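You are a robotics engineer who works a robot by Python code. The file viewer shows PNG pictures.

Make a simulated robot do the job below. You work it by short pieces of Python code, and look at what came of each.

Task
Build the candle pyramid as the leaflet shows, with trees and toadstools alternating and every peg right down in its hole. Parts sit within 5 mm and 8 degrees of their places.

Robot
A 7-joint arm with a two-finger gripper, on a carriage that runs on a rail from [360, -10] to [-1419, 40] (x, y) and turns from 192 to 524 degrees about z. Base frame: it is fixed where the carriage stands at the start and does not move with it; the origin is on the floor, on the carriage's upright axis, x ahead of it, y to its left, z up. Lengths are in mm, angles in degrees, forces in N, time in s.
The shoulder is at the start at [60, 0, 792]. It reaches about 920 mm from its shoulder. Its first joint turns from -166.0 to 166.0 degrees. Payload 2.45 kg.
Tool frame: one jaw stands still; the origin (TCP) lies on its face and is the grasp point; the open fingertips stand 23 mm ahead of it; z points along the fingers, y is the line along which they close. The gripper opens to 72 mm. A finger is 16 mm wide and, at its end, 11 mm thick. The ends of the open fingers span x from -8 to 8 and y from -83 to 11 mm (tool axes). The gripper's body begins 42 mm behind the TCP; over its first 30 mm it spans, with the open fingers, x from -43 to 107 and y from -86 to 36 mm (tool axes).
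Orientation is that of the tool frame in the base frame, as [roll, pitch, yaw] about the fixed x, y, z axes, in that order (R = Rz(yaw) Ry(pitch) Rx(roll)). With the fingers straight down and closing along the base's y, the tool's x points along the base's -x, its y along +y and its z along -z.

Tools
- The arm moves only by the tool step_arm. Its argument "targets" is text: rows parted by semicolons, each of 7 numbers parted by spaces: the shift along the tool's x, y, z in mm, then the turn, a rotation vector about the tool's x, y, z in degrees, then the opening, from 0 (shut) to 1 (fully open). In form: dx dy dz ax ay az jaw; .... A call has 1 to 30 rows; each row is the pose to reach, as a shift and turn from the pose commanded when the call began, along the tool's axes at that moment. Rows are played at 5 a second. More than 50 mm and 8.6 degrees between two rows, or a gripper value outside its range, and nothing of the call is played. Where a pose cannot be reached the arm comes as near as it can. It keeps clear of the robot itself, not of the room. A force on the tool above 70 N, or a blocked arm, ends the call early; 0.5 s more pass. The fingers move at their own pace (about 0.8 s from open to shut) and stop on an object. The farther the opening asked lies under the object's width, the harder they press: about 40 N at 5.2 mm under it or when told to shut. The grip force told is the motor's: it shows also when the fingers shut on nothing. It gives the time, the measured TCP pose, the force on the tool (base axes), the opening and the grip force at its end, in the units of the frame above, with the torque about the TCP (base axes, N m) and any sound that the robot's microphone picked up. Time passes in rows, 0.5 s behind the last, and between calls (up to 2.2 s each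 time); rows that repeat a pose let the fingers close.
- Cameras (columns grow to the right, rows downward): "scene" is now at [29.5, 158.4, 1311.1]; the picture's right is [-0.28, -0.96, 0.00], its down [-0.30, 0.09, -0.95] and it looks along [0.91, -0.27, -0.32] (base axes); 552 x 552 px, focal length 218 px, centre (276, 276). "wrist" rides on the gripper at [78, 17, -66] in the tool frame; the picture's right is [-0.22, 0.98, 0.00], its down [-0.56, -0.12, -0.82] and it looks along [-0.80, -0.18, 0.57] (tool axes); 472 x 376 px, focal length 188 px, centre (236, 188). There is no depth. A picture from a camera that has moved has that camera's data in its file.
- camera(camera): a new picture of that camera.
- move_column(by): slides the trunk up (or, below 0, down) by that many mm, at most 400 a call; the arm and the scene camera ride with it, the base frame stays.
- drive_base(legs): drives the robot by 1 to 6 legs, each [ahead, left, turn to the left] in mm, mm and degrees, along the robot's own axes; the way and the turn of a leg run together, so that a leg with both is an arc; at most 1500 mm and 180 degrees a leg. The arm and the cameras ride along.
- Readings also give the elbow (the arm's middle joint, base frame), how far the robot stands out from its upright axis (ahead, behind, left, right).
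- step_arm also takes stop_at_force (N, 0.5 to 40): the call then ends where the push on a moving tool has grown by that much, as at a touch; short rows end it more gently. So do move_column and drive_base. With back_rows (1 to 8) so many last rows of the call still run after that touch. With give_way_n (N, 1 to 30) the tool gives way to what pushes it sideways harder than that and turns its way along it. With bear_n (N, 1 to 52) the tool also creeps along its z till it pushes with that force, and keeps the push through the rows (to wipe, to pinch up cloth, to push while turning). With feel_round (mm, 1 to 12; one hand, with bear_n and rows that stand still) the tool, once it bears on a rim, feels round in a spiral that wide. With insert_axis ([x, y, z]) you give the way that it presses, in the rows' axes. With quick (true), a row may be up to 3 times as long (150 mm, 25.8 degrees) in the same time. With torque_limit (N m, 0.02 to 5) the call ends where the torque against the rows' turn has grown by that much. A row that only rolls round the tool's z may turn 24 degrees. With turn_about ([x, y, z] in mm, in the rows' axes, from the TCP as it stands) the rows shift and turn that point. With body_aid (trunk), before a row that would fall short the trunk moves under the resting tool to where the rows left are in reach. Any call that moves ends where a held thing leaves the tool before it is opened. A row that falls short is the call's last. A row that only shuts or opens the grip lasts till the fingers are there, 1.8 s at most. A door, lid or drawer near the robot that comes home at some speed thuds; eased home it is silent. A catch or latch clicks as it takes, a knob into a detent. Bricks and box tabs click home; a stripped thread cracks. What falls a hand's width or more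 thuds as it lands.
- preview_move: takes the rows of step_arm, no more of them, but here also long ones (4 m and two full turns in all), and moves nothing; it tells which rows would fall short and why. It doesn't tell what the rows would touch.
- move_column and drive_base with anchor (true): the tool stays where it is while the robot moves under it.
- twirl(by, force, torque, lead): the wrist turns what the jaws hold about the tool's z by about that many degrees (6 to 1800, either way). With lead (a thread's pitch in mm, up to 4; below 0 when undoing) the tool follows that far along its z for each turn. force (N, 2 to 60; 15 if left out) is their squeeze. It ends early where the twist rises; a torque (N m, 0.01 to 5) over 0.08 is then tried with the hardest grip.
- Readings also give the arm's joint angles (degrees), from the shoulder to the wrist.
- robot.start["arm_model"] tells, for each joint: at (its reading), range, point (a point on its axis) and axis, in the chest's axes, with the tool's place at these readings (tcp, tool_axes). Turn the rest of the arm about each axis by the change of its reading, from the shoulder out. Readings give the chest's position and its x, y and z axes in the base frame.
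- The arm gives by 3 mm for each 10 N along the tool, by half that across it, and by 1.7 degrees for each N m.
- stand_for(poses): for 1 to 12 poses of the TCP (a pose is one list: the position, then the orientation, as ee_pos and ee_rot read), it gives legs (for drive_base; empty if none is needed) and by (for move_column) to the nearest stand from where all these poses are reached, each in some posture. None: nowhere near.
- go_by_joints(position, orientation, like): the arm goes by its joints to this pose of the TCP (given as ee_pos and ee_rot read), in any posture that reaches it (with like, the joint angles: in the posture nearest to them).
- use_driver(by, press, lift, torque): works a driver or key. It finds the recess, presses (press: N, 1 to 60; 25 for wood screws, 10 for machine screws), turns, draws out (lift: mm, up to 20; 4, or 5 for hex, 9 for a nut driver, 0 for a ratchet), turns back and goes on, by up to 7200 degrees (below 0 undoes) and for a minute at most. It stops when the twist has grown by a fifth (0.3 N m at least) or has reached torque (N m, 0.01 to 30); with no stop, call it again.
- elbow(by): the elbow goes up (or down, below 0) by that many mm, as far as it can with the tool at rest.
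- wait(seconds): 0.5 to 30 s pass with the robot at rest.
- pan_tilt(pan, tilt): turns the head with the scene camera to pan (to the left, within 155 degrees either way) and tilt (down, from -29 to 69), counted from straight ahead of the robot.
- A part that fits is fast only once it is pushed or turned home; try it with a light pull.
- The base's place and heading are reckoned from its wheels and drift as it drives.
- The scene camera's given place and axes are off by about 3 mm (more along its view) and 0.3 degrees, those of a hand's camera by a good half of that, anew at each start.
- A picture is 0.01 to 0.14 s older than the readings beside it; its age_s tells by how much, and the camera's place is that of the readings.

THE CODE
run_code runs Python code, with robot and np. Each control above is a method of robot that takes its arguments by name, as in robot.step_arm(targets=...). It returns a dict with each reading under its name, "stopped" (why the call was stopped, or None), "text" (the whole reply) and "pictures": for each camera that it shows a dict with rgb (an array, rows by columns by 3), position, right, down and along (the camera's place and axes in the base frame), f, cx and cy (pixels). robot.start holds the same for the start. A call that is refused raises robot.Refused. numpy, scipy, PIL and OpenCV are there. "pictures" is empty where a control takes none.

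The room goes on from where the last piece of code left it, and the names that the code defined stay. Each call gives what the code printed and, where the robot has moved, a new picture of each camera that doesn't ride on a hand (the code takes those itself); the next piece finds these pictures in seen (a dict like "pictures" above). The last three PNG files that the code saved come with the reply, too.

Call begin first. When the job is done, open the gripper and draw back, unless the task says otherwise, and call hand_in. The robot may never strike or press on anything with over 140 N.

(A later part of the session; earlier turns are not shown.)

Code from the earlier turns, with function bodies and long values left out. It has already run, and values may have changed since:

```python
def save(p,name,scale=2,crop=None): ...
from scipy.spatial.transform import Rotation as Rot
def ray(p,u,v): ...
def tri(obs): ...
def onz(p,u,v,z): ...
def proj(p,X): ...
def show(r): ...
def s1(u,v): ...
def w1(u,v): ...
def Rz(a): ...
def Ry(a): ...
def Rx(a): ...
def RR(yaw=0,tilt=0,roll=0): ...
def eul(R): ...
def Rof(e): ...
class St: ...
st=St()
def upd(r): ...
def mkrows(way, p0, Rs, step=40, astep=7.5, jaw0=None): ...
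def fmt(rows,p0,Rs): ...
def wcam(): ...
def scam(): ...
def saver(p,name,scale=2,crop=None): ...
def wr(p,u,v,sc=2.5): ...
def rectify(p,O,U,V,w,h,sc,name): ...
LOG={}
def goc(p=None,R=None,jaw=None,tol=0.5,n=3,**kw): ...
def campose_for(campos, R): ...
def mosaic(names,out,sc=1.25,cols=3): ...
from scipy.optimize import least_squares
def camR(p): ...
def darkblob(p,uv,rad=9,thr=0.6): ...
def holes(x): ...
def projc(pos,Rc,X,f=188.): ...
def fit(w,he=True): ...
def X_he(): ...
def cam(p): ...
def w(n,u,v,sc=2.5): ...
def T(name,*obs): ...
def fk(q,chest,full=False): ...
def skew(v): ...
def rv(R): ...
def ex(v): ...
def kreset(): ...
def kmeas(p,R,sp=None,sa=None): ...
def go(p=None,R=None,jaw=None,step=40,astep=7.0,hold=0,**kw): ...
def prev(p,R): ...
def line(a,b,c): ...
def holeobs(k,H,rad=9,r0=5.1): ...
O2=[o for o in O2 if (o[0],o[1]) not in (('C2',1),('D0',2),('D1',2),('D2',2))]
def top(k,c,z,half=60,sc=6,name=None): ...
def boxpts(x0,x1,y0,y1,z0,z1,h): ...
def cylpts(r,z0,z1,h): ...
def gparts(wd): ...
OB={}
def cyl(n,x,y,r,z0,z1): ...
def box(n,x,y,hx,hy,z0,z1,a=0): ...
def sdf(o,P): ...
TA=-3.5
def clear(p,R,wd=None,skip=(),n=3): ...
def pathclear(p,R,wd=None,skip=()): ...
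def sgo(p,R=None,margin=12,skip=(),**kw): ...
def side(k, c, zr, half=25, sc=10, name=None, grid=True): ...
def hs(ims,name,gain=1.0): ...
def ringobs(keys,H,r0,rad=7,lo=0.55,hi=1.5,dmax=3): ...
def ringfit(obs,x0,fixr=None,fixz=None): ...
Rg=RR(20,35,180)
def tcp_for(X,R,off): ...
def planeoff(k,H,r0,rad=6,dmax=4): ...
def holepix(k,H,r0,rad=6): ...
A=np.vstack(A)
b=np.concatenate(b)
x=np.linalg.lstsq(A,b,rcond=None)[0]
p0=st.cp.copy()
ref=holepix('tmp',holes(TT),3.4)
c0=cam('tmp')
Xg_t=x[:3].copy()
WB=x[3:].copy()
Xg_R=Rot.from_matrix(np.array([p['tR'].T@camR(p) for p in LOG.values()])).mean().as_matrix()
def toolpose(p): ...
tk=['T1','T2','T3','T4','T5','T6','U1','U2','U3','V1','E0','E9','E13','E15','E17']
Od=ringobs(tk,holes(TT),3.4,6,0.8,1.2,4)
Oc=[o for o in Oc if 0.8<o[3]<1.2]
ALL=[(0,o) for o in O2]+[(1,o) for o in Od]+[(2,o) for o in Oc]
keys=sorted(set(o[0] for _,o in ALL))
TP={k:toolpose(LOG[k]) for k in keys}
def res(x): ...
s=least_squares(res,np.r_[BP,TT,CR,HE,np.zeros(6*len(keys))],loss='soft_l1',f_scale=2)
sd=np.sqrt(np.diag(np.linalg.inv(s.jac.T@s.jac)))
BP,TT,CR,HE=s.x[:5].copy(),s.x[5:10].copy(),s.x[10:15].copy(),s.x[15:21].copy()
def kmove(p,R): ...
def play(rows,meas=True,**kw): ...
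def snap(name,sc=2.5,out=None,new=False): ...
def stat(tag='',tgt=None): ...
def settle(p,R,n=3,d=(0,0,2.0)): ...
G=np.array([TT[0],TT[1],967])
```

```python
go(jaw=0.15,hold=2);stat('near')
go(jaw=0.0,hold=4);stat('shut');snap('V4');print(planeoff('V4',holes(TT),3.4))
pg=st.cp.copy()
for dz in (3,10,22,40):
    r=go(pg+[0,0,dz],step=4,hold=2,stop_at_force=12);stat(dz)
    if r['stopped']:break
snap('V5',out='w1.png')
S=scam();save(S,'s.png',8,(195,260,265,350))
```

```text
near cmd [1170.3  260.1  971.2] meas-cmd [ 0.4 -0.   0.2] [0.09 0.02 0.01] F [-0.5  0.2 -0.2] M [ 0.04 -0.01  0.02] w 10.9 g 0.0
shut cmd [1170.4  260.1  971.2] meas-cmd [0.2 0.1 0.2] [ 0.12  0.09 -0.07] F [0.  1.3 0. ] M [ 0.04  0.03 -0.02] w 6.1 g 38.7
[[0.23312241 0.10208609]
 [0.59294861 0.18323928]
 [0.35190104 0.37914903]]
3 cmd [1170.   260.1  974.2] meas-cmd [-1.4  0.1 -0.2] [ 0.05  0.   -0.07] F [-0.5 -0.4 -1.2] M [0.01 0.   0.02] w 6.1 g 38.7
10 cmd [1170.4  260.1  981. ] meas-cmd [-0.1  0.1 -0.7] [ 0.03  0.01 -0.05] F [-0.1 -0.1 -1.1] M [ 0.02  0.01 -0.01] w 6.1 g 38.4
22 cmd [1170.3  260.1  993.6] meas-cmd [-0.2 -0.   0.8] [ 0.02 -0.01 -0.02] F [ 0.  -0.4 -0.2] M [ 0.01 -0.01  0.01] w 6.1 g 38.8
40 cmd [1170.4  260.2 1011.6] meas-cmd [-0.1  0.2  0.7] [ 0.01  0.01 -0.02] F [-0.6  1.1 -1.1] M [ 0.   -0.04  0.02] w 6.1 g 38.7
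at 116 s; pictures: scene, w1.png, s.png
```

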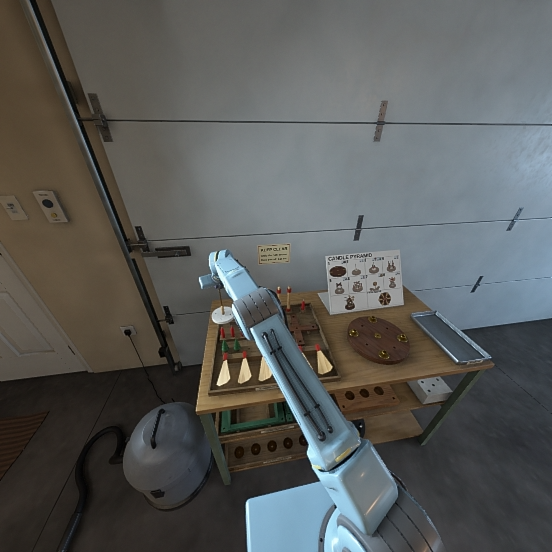

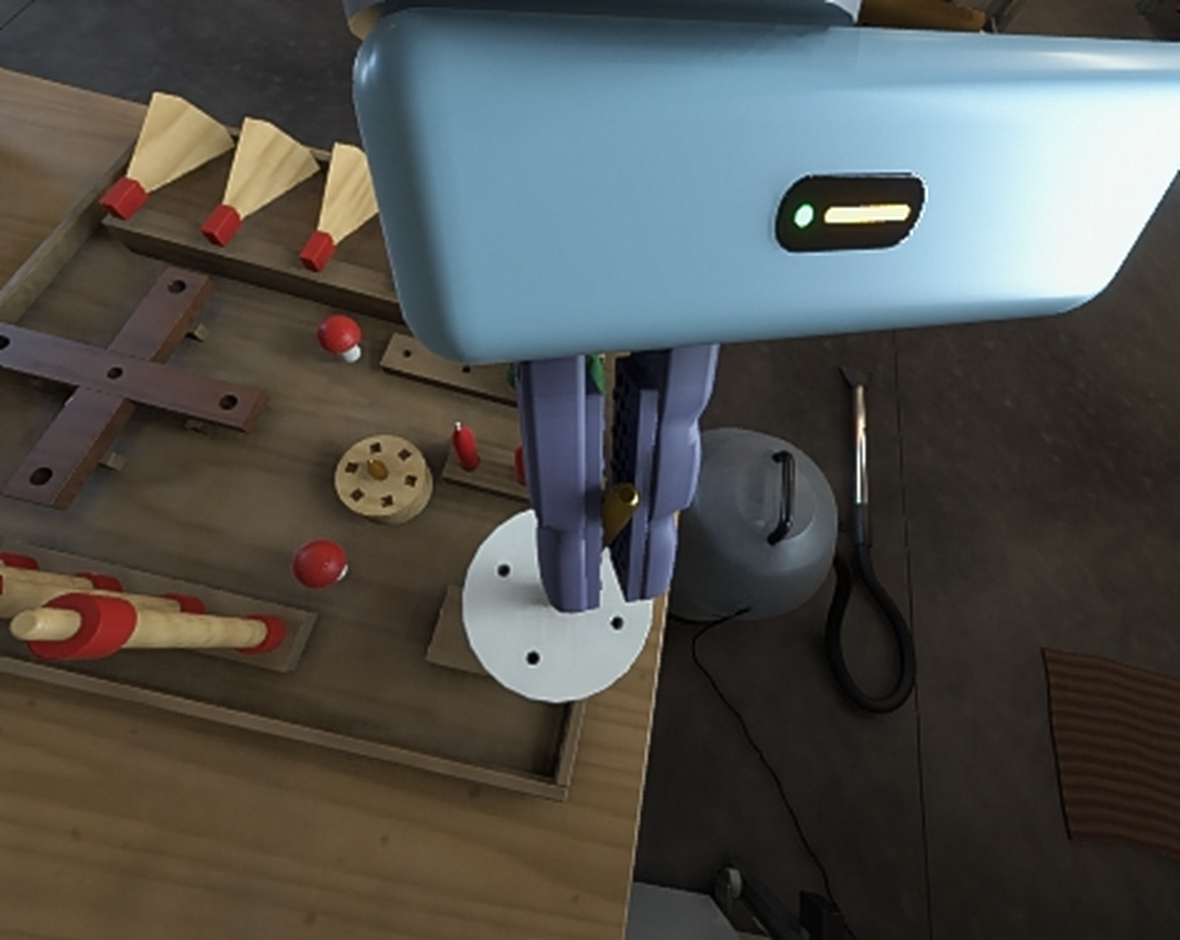

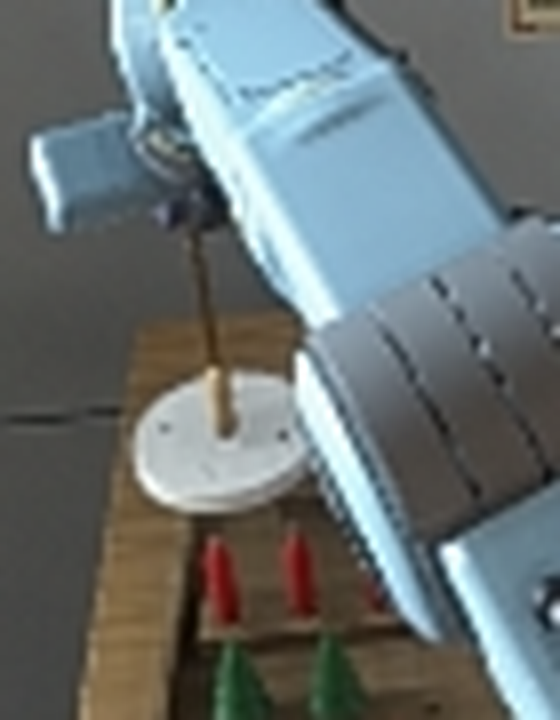

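```python
def inhand_ring(k,c0,Rw,r,a0,r0,rad=6):
    # ring of 4 holes in the tool frame; Rw = world axes in the tool frame at grasp
    t,Rc=X_he();p=LOG[k]
    def H(x): return np.array([x[:3]+Rw@(r*np.array([np.cos(np.radians(x[3]-90*j)),np.sin(np.radians(x[3]-90*j)),0])) for j in range(4)])
    x0=np.r_[c0,a0];ob=[]
    for j,X in enumerate(H(x0)):
        uv=projc(t,Rc,X);b=darkblob(p,uv,rad)
        if b is not None and np.linalg.norm(b[0]-uv)<3 and 5<b[1]<60: ob.append((j,b[0]))
    s=least_squares(lambda x:np.r_[np.concatenate([projc(t,Rc,H(x)[j])-uv for j,uv in ob]),((x[:3]-c0)@Rw[:,2])*0.5],x0)
    return s.x,len(ob),np.abs(s.fun).max()
Rw=Rg.T;c0=Rg.T@(TT[:3]-pg)
print(c0)
for k in ('V3','V4','V5'):
    x,n,e=inhand_ring(k,c0,Rw,34,TT[4],3.4);print(k,x.round(2),n,round(e,2),(Rg@(x[:3]-c0)).round(2))
for n in ('shaft','sleeve','disc'): OB.pop(n)
sgo(pg+[-40,-15,125],step=25)
sgo([980,100,1100],RR(5,35,180),step=30)
Rp=RR(20-50.3,35,180)
sgo([930,-200,1100],RR(-20,35,180),step=30)
tp_=tcp_for([BP[0],BP[1],BP[2]+80],Rp,x[:3]);print(tp_)
sgo(tp_+[0,0,40],Rp,step=30);settle(tp_,Rp,2);stat();print(st.q)
snap('V6',out='w1.png');x,n,e=inhand_ring('V6',c0,Rw,34,TT[4],3.4);print(x.round(2),n,e,(Rg@(x[:3]-c0)).round(2))
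print(planeoff('V6',holes(BP),5.1,9))
```

```text
[-93.35161538  -3.84321399 137.97049669]
V3 [-93.08  -3.97 138.21 -13.71] 3 0.09 [ 0.29  0.24 -0.04]
V4 [-93.1   -3.31 138.2  -13.6 ] 3 0.16 [ 0.5  -0.38 -0.04]
V5 [-93.08  -3.14 138.24 -13.78] 3 0.14 [ 0.59 -0.54 -0.07]
[ 962.75911751 -402.15931539 1034.35049554]
 cmd [ 963.3 -402.  1034.4] meas-cmd [0.7 0.2 0.1] [-0.09  0.06 -0.05] F [ 0.   0.4 -0.4] M [0.03 0.03 0.01] w 5.8 g 38.7
[ 17.2  40.2 -31.3  85.4  39.9  35.6 128.1]
[-93.29  -2.05 138.   -14.01] 3 0.06456696466045742 [ 0.68 -1.66  0.01]
[[0.62117652 0.52586754]
 [0.4199803  0.68529321]
 [0.77663391 0.73745854]]
at 126 s; pictures: scene, w1.png
```

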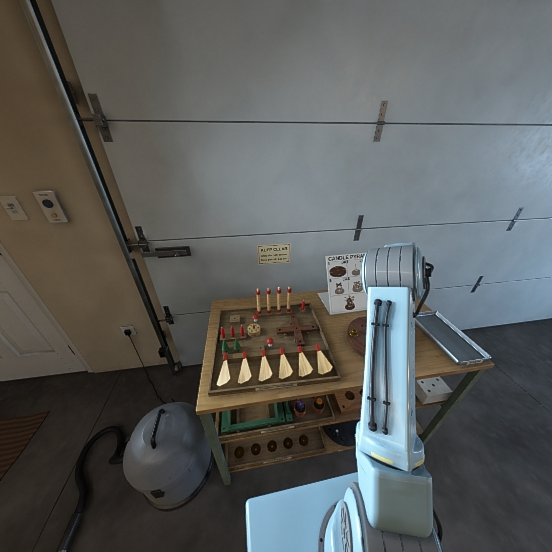

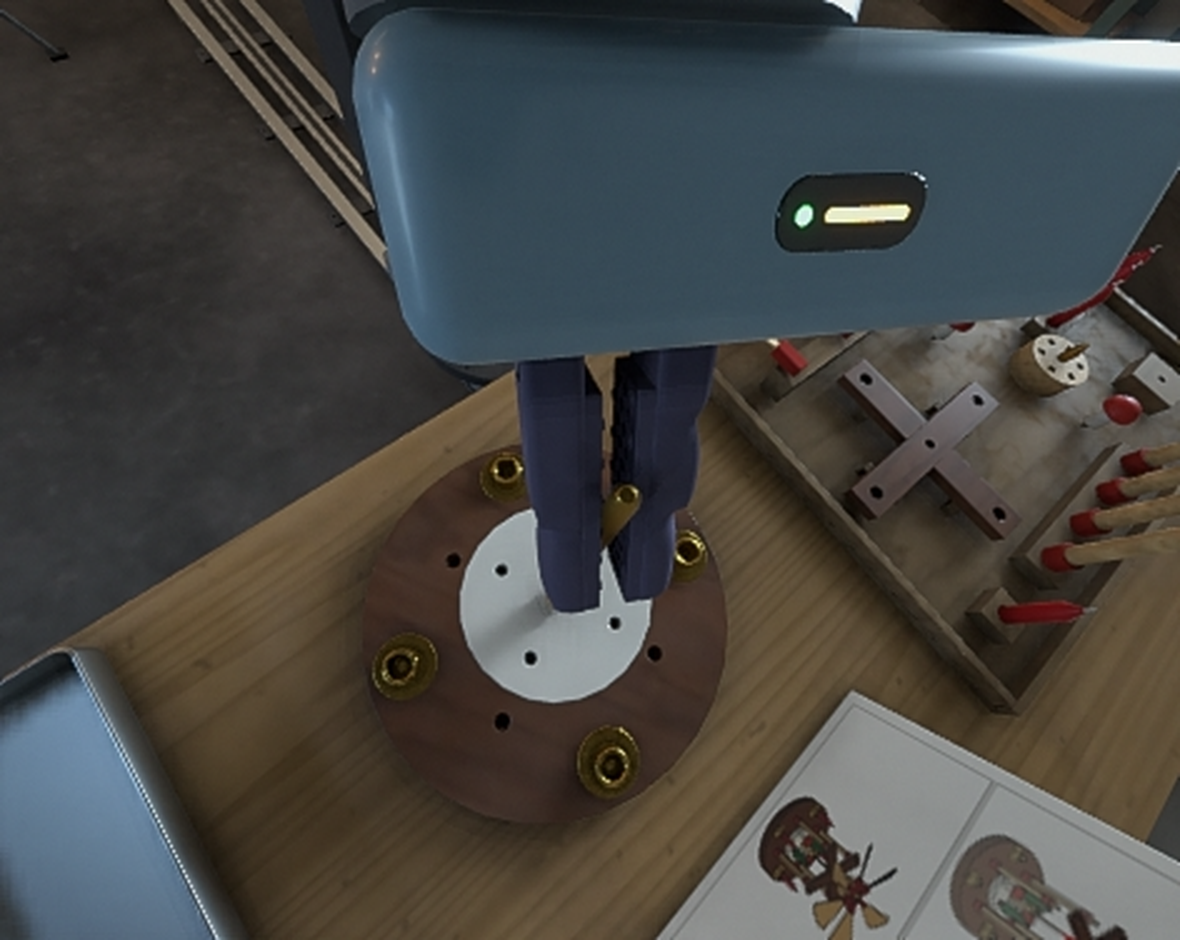

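```python
def vispose(k,H=None,r0=5.1,rad=9,zprior=True):
    # tool pose relative to the plate, from its holes
    H=holes(BP) if H is None else H
    p=LOG[k];o=ringobs([k],H,r0,rad,0.7,1.35,4);pos,R=toolpose(p);t,Rc=X_he()
    def f(x):
        Rn=ex(np.radians(x[3:]))@R;pn=pos+x[:3]
        return np.r_[np.concatenate([(projc(pn+Rn@t,Rn@Rc,H[j])-uv)/0.12 for _,j,uv,_ in o]),x[:3]/0.55,x[3:]/0.04]
    if not o: return pos,R,0
    s=least_squares(f,np.zeros(6));return pos+s.x[:3],ex(np.radians(s.x[3:]))@R,len(o)
def pinerr(k):
    x,n,e=inhand_ring(k,c0,Rw,34,TT[4],3.4);d=x[:3]-np.array([0,-2.9,5]);d/=np.linalg.norm(d)
    pos,R,m=vispose(k);disc=pos+R@x[:3];pin=disc+R@d*30
    print(' disc',disc.round(2),'pin err',(pin-BP[:3])[:2].round(2),'lean',np.degrees((R@d)[:2]).round(2),n,m)
    return (pin-BP[:3])[:2],disc,R@d
e,disc,d=pinerr('V6')
Rp=ex(np.cross(d,[0,0,-1]))@st.cR
x,_,_=inhand_ring('V6',c0,Rw,34,TT[4],3.4)
go(tcp_for([BP[0],BP[1],BP[2]+65],Rp,x[:3]),Rp,hold=3);snap('tmp');e,disc,d=pinerr('tmp')
for dz in (-8,-5,-3):
    go(st.cp+np.r_[-e,dz],hold=3,stop_at_force=2.5);snap('tmp');e,disc,d=pinerr('tmp');stat()
```

```text
disc [ 966.57 -402.38  868.2 ] pin err [-0.55 -1.6 ] lean [-0.3  -0.39] 3 3
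 disc [ 965.78 -403.72  854.15] pin err [-1.07 -2.79] lean [ 0.23 -0.1 ] 3 3
 disc [ 966.43 -400.33  846.17] pin err [-0.42  0.59] lean [ 0.21 -0.13] 3 3
 cmd [ 962.6 -400.8 1012.2] meas-cmd [-0.5 -0.6  0.6] [-0.04 -0.11  0.03] F [ 1.   0.5 -0.9] M [0.   0.   0.02] w 5.8 g 38.6
 disc [ 967.53 -401.42  839.9 ] pin err [ 0.67 -0.53] lean [ 0.21 -0.18] 3 3
 cmd [ 962.9 -401.4 1007. ] meas-cmd [-0.1 -0.  -0.4] [-0.04 -0.07 -0.01] F [ 0.3  0.2 -0.7] M [ 0.01  0.   -0.01] w 5.8 g 38.5
 disc [ 967.48 -401.47  837.63] pin err [ 0.64 -0.58] lean [ 0.25 -0.18] 3 3
 cmd [ 962.3 -401.1 1004.2] meas-cmd [ 0.1 -0.6  0.3] [-0.03 -0.08  0.01] F [-0.4 -0.8 -1.3] M [ 0.    0.   -0.02] w 5.8 g 38.3
at 130 s; pictures: scene
```

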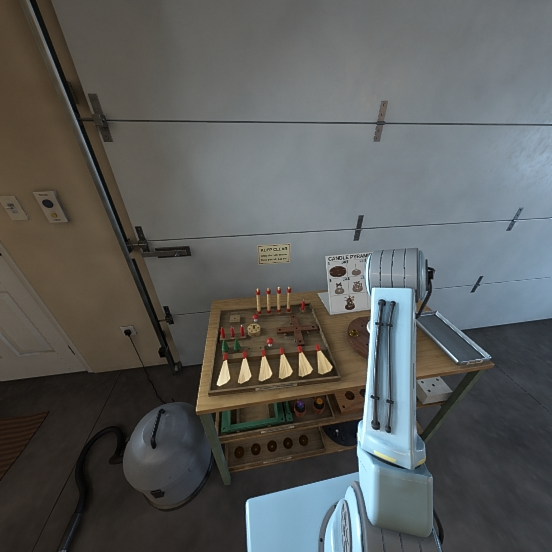

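```python
for i in range(16):
    r=go(st.cp+np.r_[-0.6*e if i<6 else [0,0],-2.5],hold=2,meas=False,stop_at_force=3);snap('tmp');e,disc,d=pinerr('tmp');print('   F',st.F,st.M)
    if r['stopped'] or st.F[2]>1.5: break
snap('V7',out='w1.png');print(st.r['text'])
```

```text
disc [ 966.92 -400.37  835.16] pin err [0.07 0.52] lean [ 0.23 -0.17] 3 3
   F [ 0.3  0.4 -1.6] [ 0.   -0.01  0.01]
 disc [ 966.87 -400.49  832.98] pin err [0.01 0.43] lean [ 0.21 -0.14] 3 3
   F [-0.7  0.2 -1. ] [-0.02  0.01 -0.03]
 disc [ 966.86 -400.57  829.55] pin err [0.  0.3] lean [ 0.21 -0.21] 3 3
   F [ 0.5 -0.4 -0.9] [-0.03 -0.02  0.02]
 disc [ 967.09 -400.69  827.82] pin err [0.24 0.2 ] lean [ 0.24 -0.19] 3 3
   F [-0.4  0.5 -0.7] [ 0.01 -0.03  0.01]
 disc [ 966.68 -401.14  825.59] pin err [-0.18 -0.23] lean [ 0.2  -0.14] 3 3
   F [-0.5  1.3 -1.4] [ 0.03  0.01 -0.02]
 disc [ 966.88 -401.12  822.91] pin err [ 0.02 -0.2 ] lean [ 0.21 -0.13] 3 3
   F [-1.   0.1 -0.9] [-0.02 -0.01 -0.01]
 disc [ 966.99 -401.07  820.84] pin err [ 0.12 -0.17] lean [ 0.18 -0.16] 3 3
   F [-0.2  0.1 -1.7] [ 0.02  0.05 -0.02]
 disc [ 966.99 -401.01  818.95] pin err [ 0.12 -0.1 ] lean [ 0.2  -0.15] 3 3
   F [-0.5  0.4 -0.1] [ 0.08  0.03 -0.01]
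 disc [ 966.9  -401.09  815.11] pin err [ 0.04 -0.19] lean [ 0.22 -0.17] 3 3
   F [ 0.  -0.8 -1. ] [ 0.01 -0.01 -0.04]
 disc [ 967.03 -401.09  813.64] pin err [ 0.17 -0.2 ] lean [ 0.2  -0.18] 3 3
   F [-0.1 -0.1 -1. ] [ 0.03 -0.02  0.  ]
 disc [ 966.98 -401.09  810.45] pin err [ 0.1  -0.16] lean [ 0.17 -0.12] 3 3
   F [ 0.1 -0.2 -0.5] [0.02 0.01 0.02]
STOPPED: stopped in row 2: the force on the tool changed by as much as was asked; the commanded pose now lies on the row's line, as far along as the tool got
 disc [ 967.13 -401.04  810.43] pin err [ 0.26 -0.11] lean [ 0.2  -0.12] 3 3
   F [-0.6  1.1  0.7] [ 0.01 -0.02  0.02]
time: 140.2
ee_pos: [963.1, -401.9, 976.4]
ee_rot: [-179.4, -35.3, -30.6]
wrist_force: [-0.6, 1.1, 0.7]
moment: [0.01, -0.02, 0.02]
gripper_width: 5.8
grip_force: 38.7
joint angles: [21.4, 43.0, -24.1, 89.2, 49.3, 26.7, 121.7]
elbow: [690.5, -136.1, 1295.9]
joints allow a turn about the tool's z of: [70.0, -360.0]
trunk travel left (down, up): [-506.0, 84.0]
robot x, y, heading: [357.0, -7.5, 0.0]
stands out: [641.0, 1990.0, 224.0, 441.0]
chest position: [355.9, -8.9, 1023.2]
chest axes: [[1.0, -0.0043, 0.0], [0.0043, 1.0, 0.0], [0.0, 0.0, 1.0]]
head pan, tilt: [-10.0, 32.0]
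stopped in row 2: the force on the tool changed by as much as was asked; the commanded pose now lies on the row's line, as far along as the tool got
at 140 s; pictures: scene, w1.png
```

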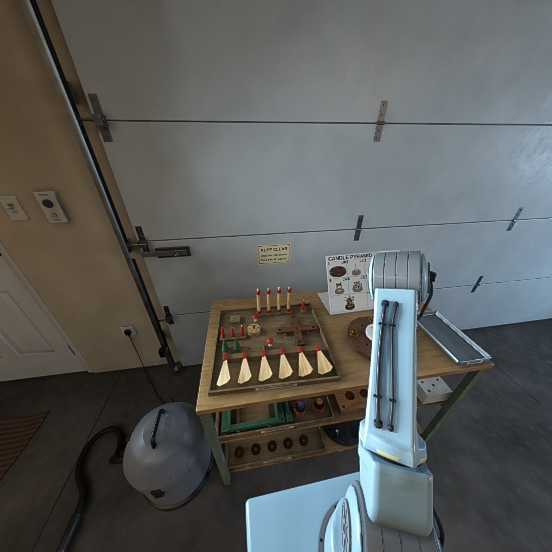

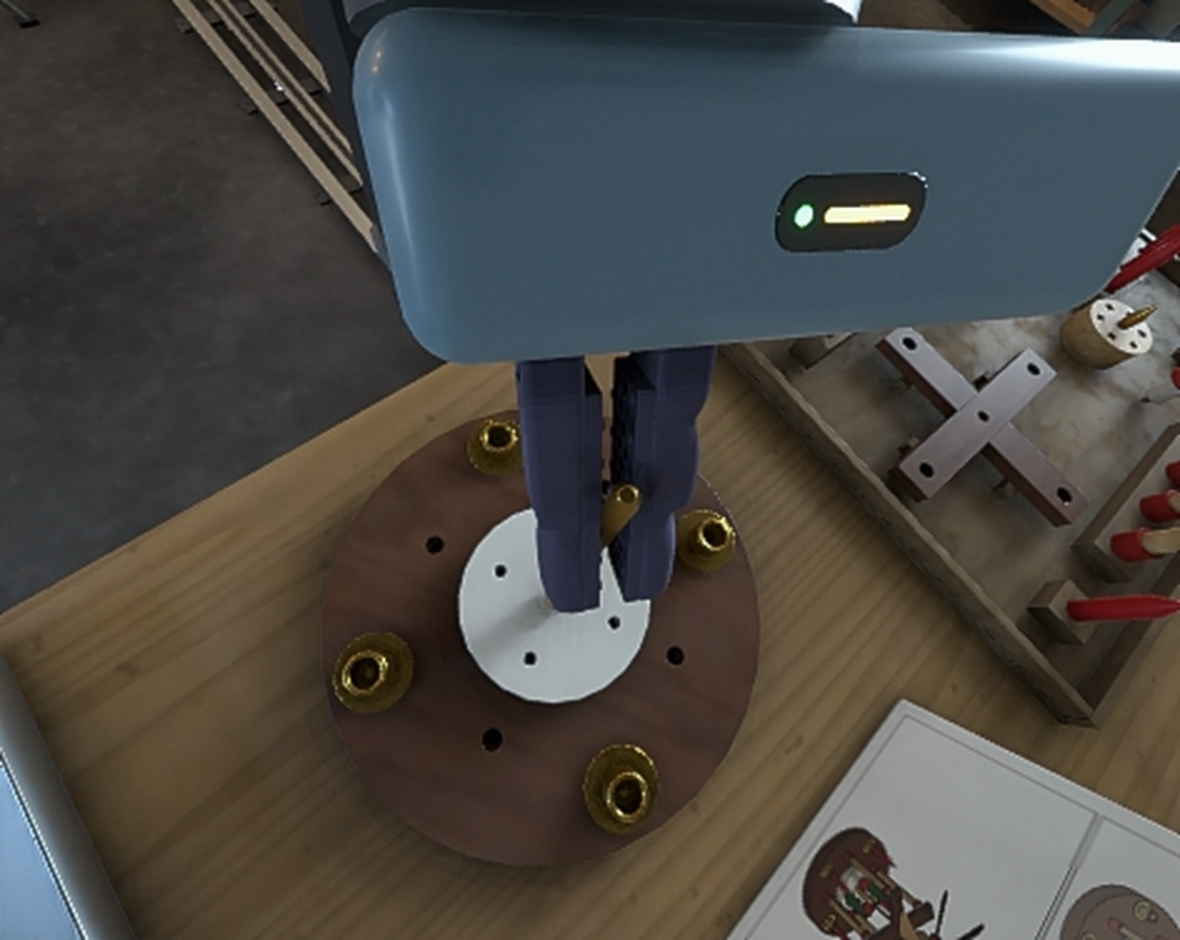

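```python
pc=st.cp.copy()
for d in ([0,0,1.5],[2.5,0,1.5],[-2.5,0,1.5],[0,2.5,1.5],[0,-2.5,1.5],[0,0,1.5],[0,0,-1],[0,0,-2],[0,0,-3]):
    r=go(pc+d,hold=3,meas=False);snap('tmp');print(d,end='');e,disc,dd=pinerr('tmp');print('   F',st.F,st.M)
    if np.linalg.norm(st.F)>10:break
```

```text
[0, 0, 1.5] disc [ 966.99 -400.98  812.52] pin err [ 0.13 -0.07] lean [ 0.2  -0.14] 3 3
   F [-1.  -1.1 -1.7] [ 0.02 -0.05  0.  ]
[2.5, 0, 1.5] disc [ 967.32 -401.04  812.33] pin err [ 0.08 -0.1 ] lean [-0.51 -0.08] 3 3
   F [-1.8  0.4 -0.4] [0.07 0.33 0.03]
[-2.5, 0, 1.5] disc [ 966.44 -400.98  812.94] pin err [-0.2  -0.03] lean [ 0.62 -0.07] 3 3
   F [1.5 0.6 0.7] [-0.02 -0.27 -0.01]
[0, 2.5, 1.5] disc [ 966.93 -400.44  811.94] pin err [-0.03  0.23] lean [ 0.01 -0.6 ] 3 3
   F [ 0.4 -1.1 -0.4] [-0.15 -0.03  0.03]
[0, -2.5, 1.5] disc [ 966.85 -401.4   812.08] pin err [-0.1  -0.27] lean [0.03 0.27] 3 3
   F [ 0.9  1.3 -1.7] [0.28 0.05 0.  ]
[0, 0, 1.5] disc [ 966.62 -401.    812.56] pin err [-0.29 -0.17] lean [ 0.1  -0.29] 3 3
   F [-0.6  0.6 -0.3] [-0.02  0.03 -0.01]
[0, 0, -1] disc [ 966.93 -401.08  810.81] pin err [-0.06 -0.25] lean [-0.04 -0.31] 3 3
   F [-0.9 -0.2  1.3] [0.03 0.06 0.01]
[0, 0, -2] disc [ 966.93 -401.1   810.73] pin err [ 0.01 -0.26] lean [ 0.08 -0.28] 3 3
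   F [0.1 0.3 1.5] [0.03 0.04 0.  ]
[0, 0, -3] disc [ 966.89 -401.06  810.78] pin err [ 0.02 -0.21] lean [ 0.19 -0.26] 3 3
   F [ 0.5 -0.6  4.5] [ 0.02  0.04 -0.05]
at 148 s; pictures: scene
```

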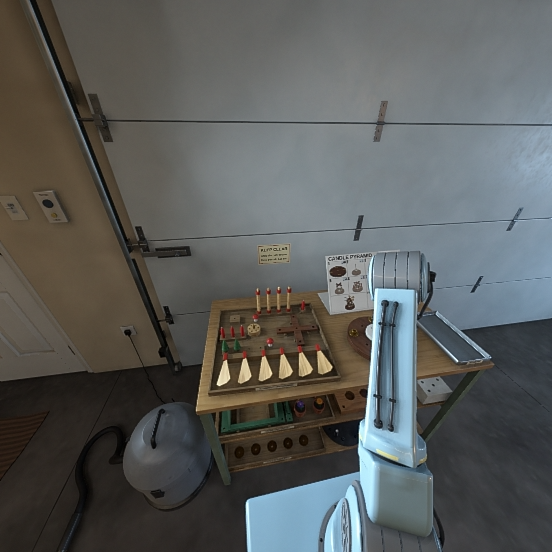

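```python
for d in ([0,0,-4.5],[0,0,-0.5]):
    r=go(pc+d,hold=3,meas=False);snap('tmp');print(d,end='');e,disc,dd=pinerr('tmp');print('   F',st.F,st.M)
go(jaw=0.4,hold=3,meas=False)
go(st.cp+st.cR@np.array([0,9,0]),hold=1);snap('V8')
go(st.cp+[0,0,70],step=20);snap('V9',out='w1.png')
cyl('shaft',BP[0],BP[1],5,800,1000);cyl('sleeve',BP[0],BP[1],7,800,859);cyl('disc',BP[0],BP[1],52,795,811)
sgo([850,-300,1060],RR(-30,20,180));sgo([850,-300,1060],RR(-30,20,90));sgo([850,-300,1060],RR(-30,20,0))
sgo([850,-365,850],RR(-30,25,0));snap('V10',out='w2.png');print(st.q)
```

```text
[0, 0, -4.5] disc [ 966.81 -401.04  810.72] pin err [ 0.03 -0.22] lean [ 0.36 -0.32] 3 3
   F [ 0.9 -0.3  8.5] [-0.01  0.02 -0.02]
[0, 0, -0.5] disc [ 966.86 -400.99  810.71] pin err [-0.04 -0.15] lean [ 0.13 -0.28] 3 3
   F [ 0.2  0.3 -0.2] [-0.02 -0.04  0.01]
[ 45.6  43.8   6.9 110.4   0.5   1.5 -13.2]
at 163 s; pictures: scene, w1.png, w2.png
```

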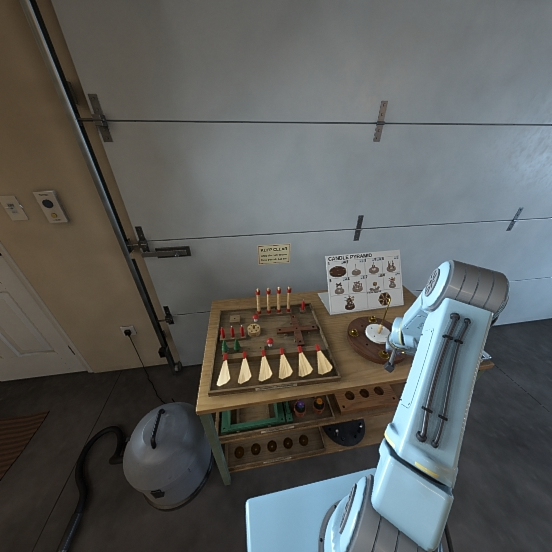

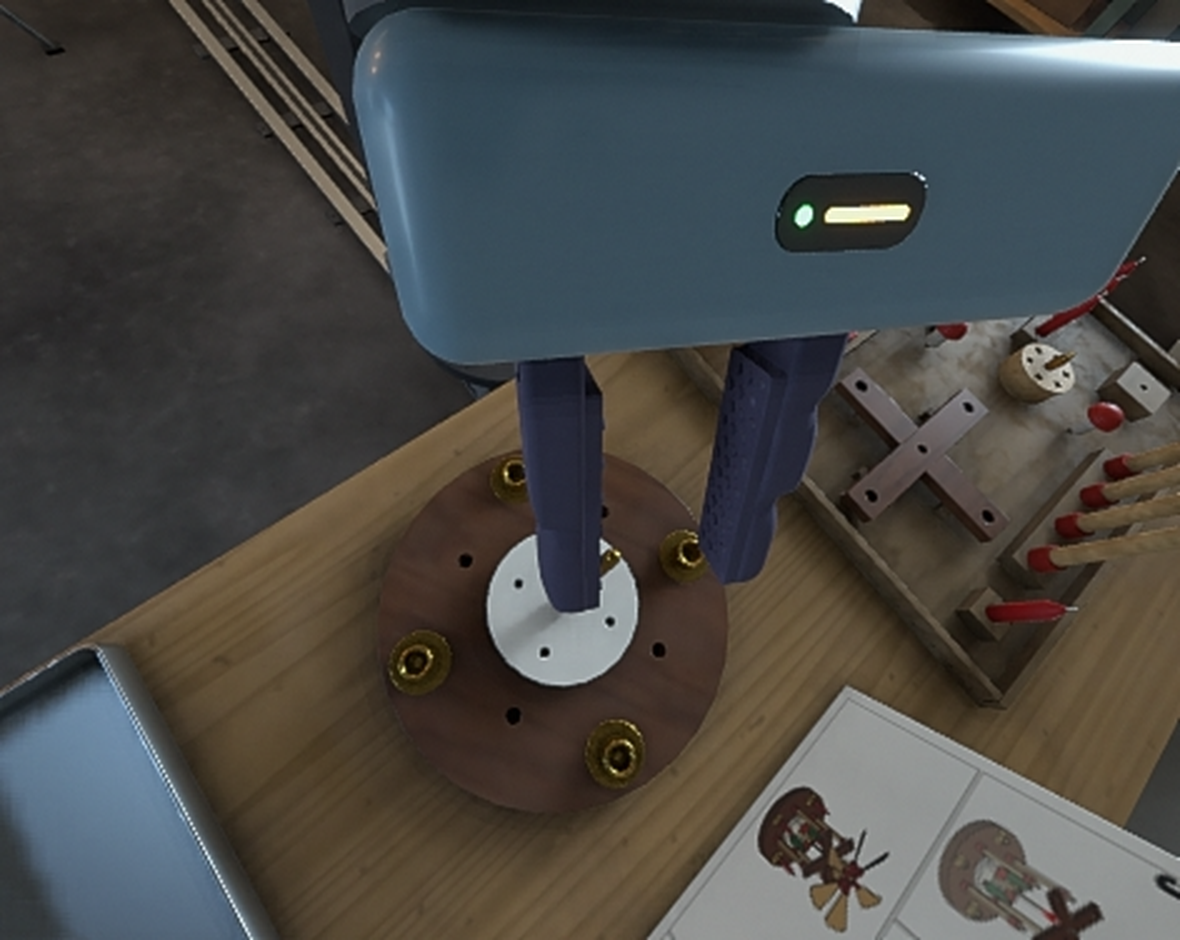

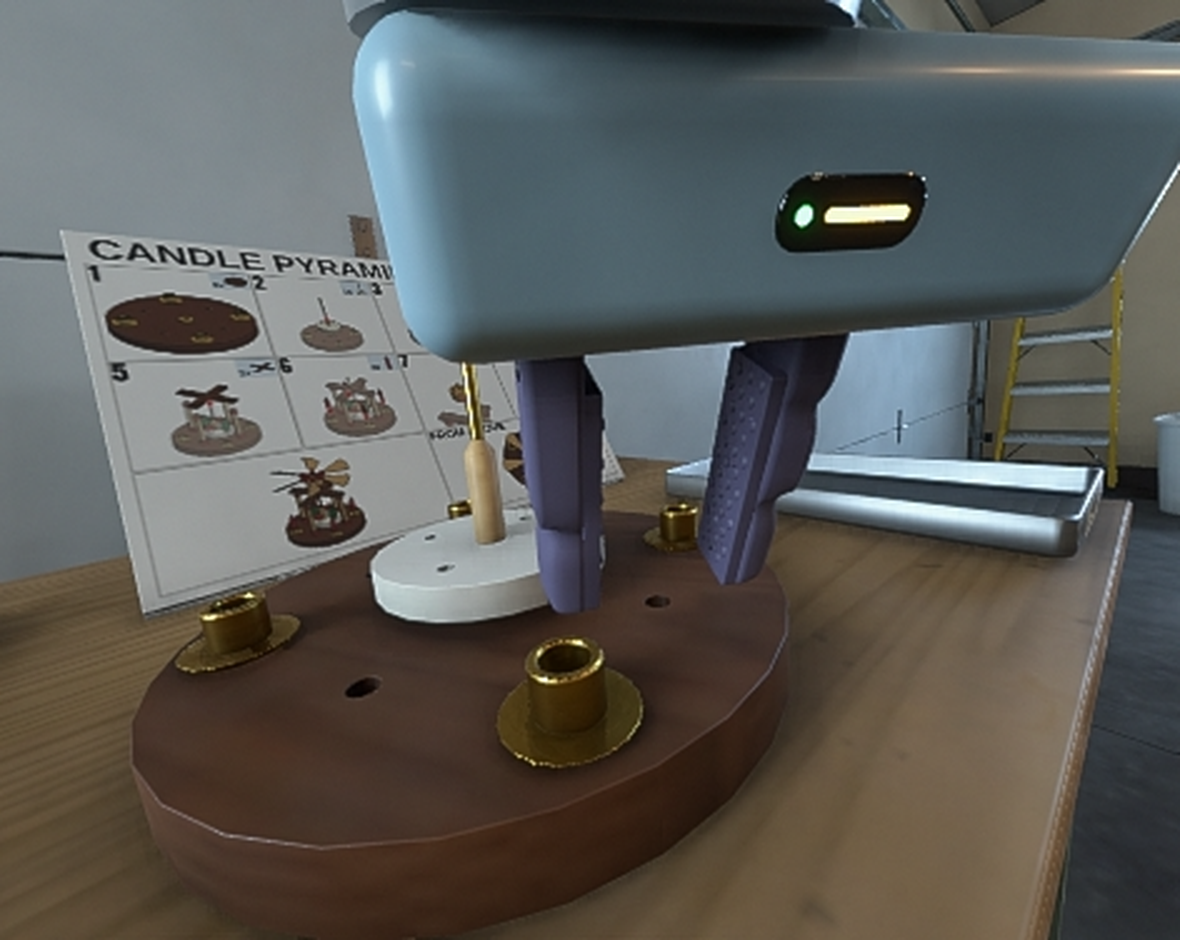

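```python
sgo([850,-300,960],RR(-20,10,0))
def column(by):
    r=upd(robot.move_column(by=by)); st.cp=st.p.copy();st.cR=st.R.copy();st.P=np.diag([1.5**2]*3+[np.radians(0.15)**2]*3);print(st.p,st.q,r['chest position'])
sgo([850,-150,1060],RR(-10,10,0))
column(-100)
OB.pop('bladesrack');box('bladesrack',890,85,80,225,760,822,TA)
sgo([960,30,930],RR(0,10,0),jaw=0.7)
sgo([1000,40,870],RR(0,10,0));go(st.cp+[0,0,-2],hold=3);snap('F1',out='w1.png');print(st.q)
sgo([1095,85,850],RR(0,25,0),margin=8);go(st.cp+[0,0,-2],hold=3);snap('F2',out='w2.png');print(st.q)
hs([side('F1',(1013.7,72.6),(750,830),22,7),side('F2',(1174,117.1),(750,830),22,7),side('F1',(1012.4,209.7),(750,860),22,7)],'m.png',1.5)
```

```text
[ 850.4 -147.5  956.1] [ 27.2  15.4  11.2 113.1 -15.5  48.3 -17.4] [357.1, -8.8, 923.5]
[  2.   37.8  11.4  91.1 -25.2  49.    2.1]
[ -5.4  47.4   7.   78.6 -25.9  35.1  12.7]
at 174 s; pictures: scene, w1.png, w2.png, m.png
```

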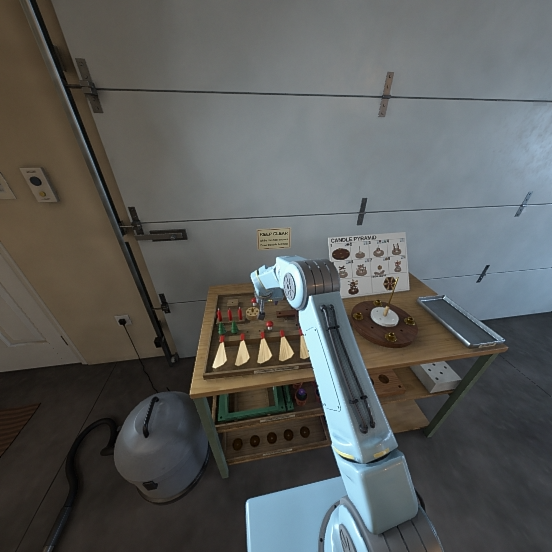

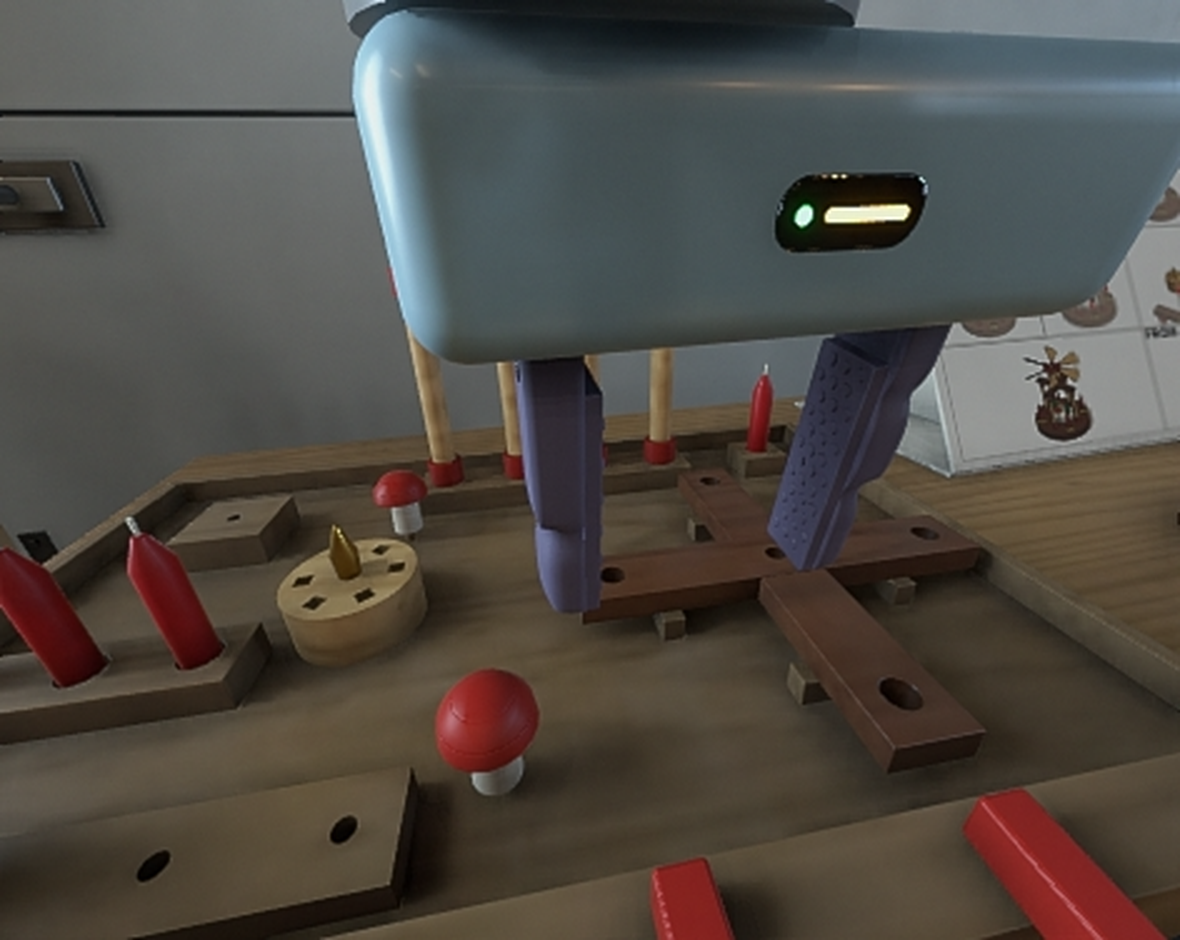

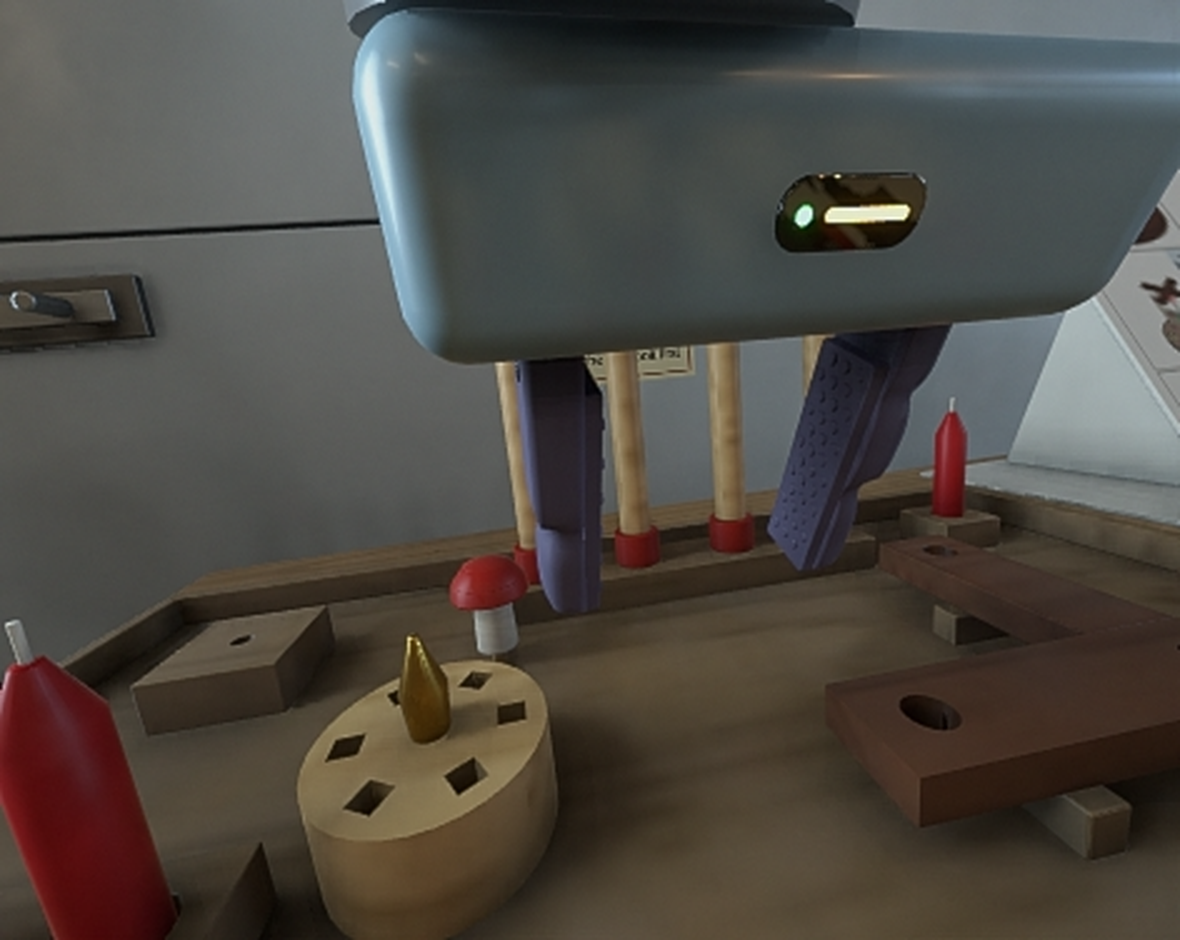

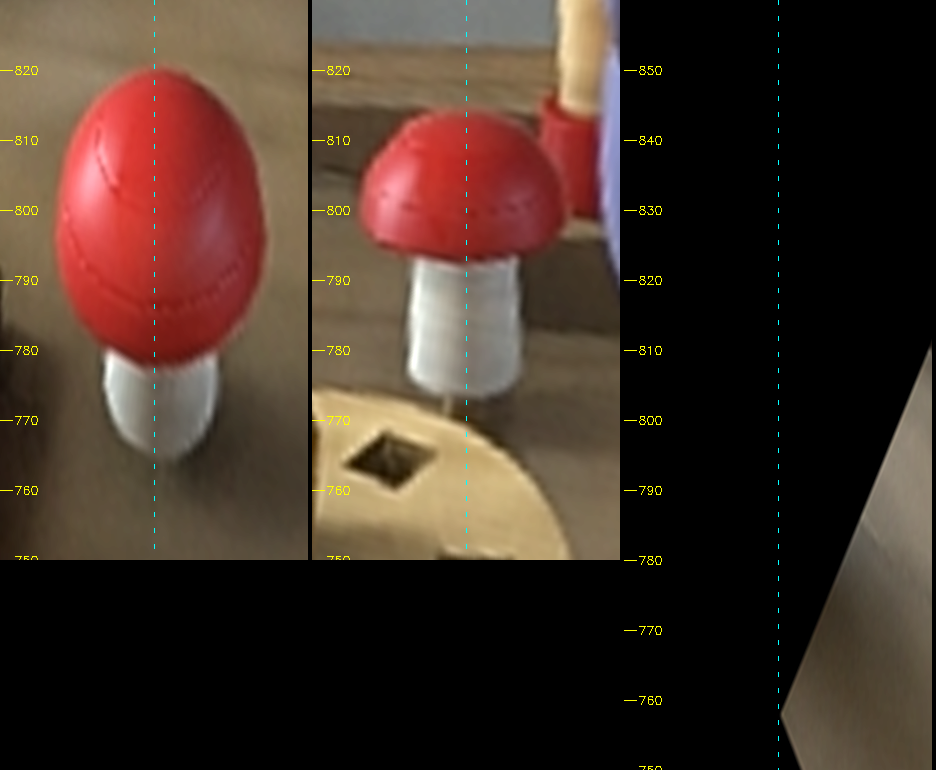

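```python
sgo([1020,70,900],RR(0,20,0))
sgo([950,180,875],RR(0,20,0));go(st.cp+[0,0,-2],hold=3);snap('F3',out='w1.png');print(st.q)
sgo([985,130,875],RR(60,20,0));go(st.cp+[0,0,-2],hold=3);snap('F4',out='w2.png');print(st.q)
hs([side(k,c,(765,855),22,8) for k in ('F3','F4') for c in ((1012.4,209.7),(1017.5,259.4))],'m.png',1.6)
```

```text
[-19.   32.5   4.  102.4 -28.8  32.5  30.3]
[ 16.8  42.7  41.2  94.6 -30.9  43.9 -44.6]
at 180 s; pictures: scene, w1.png, w2.png, m.png
```

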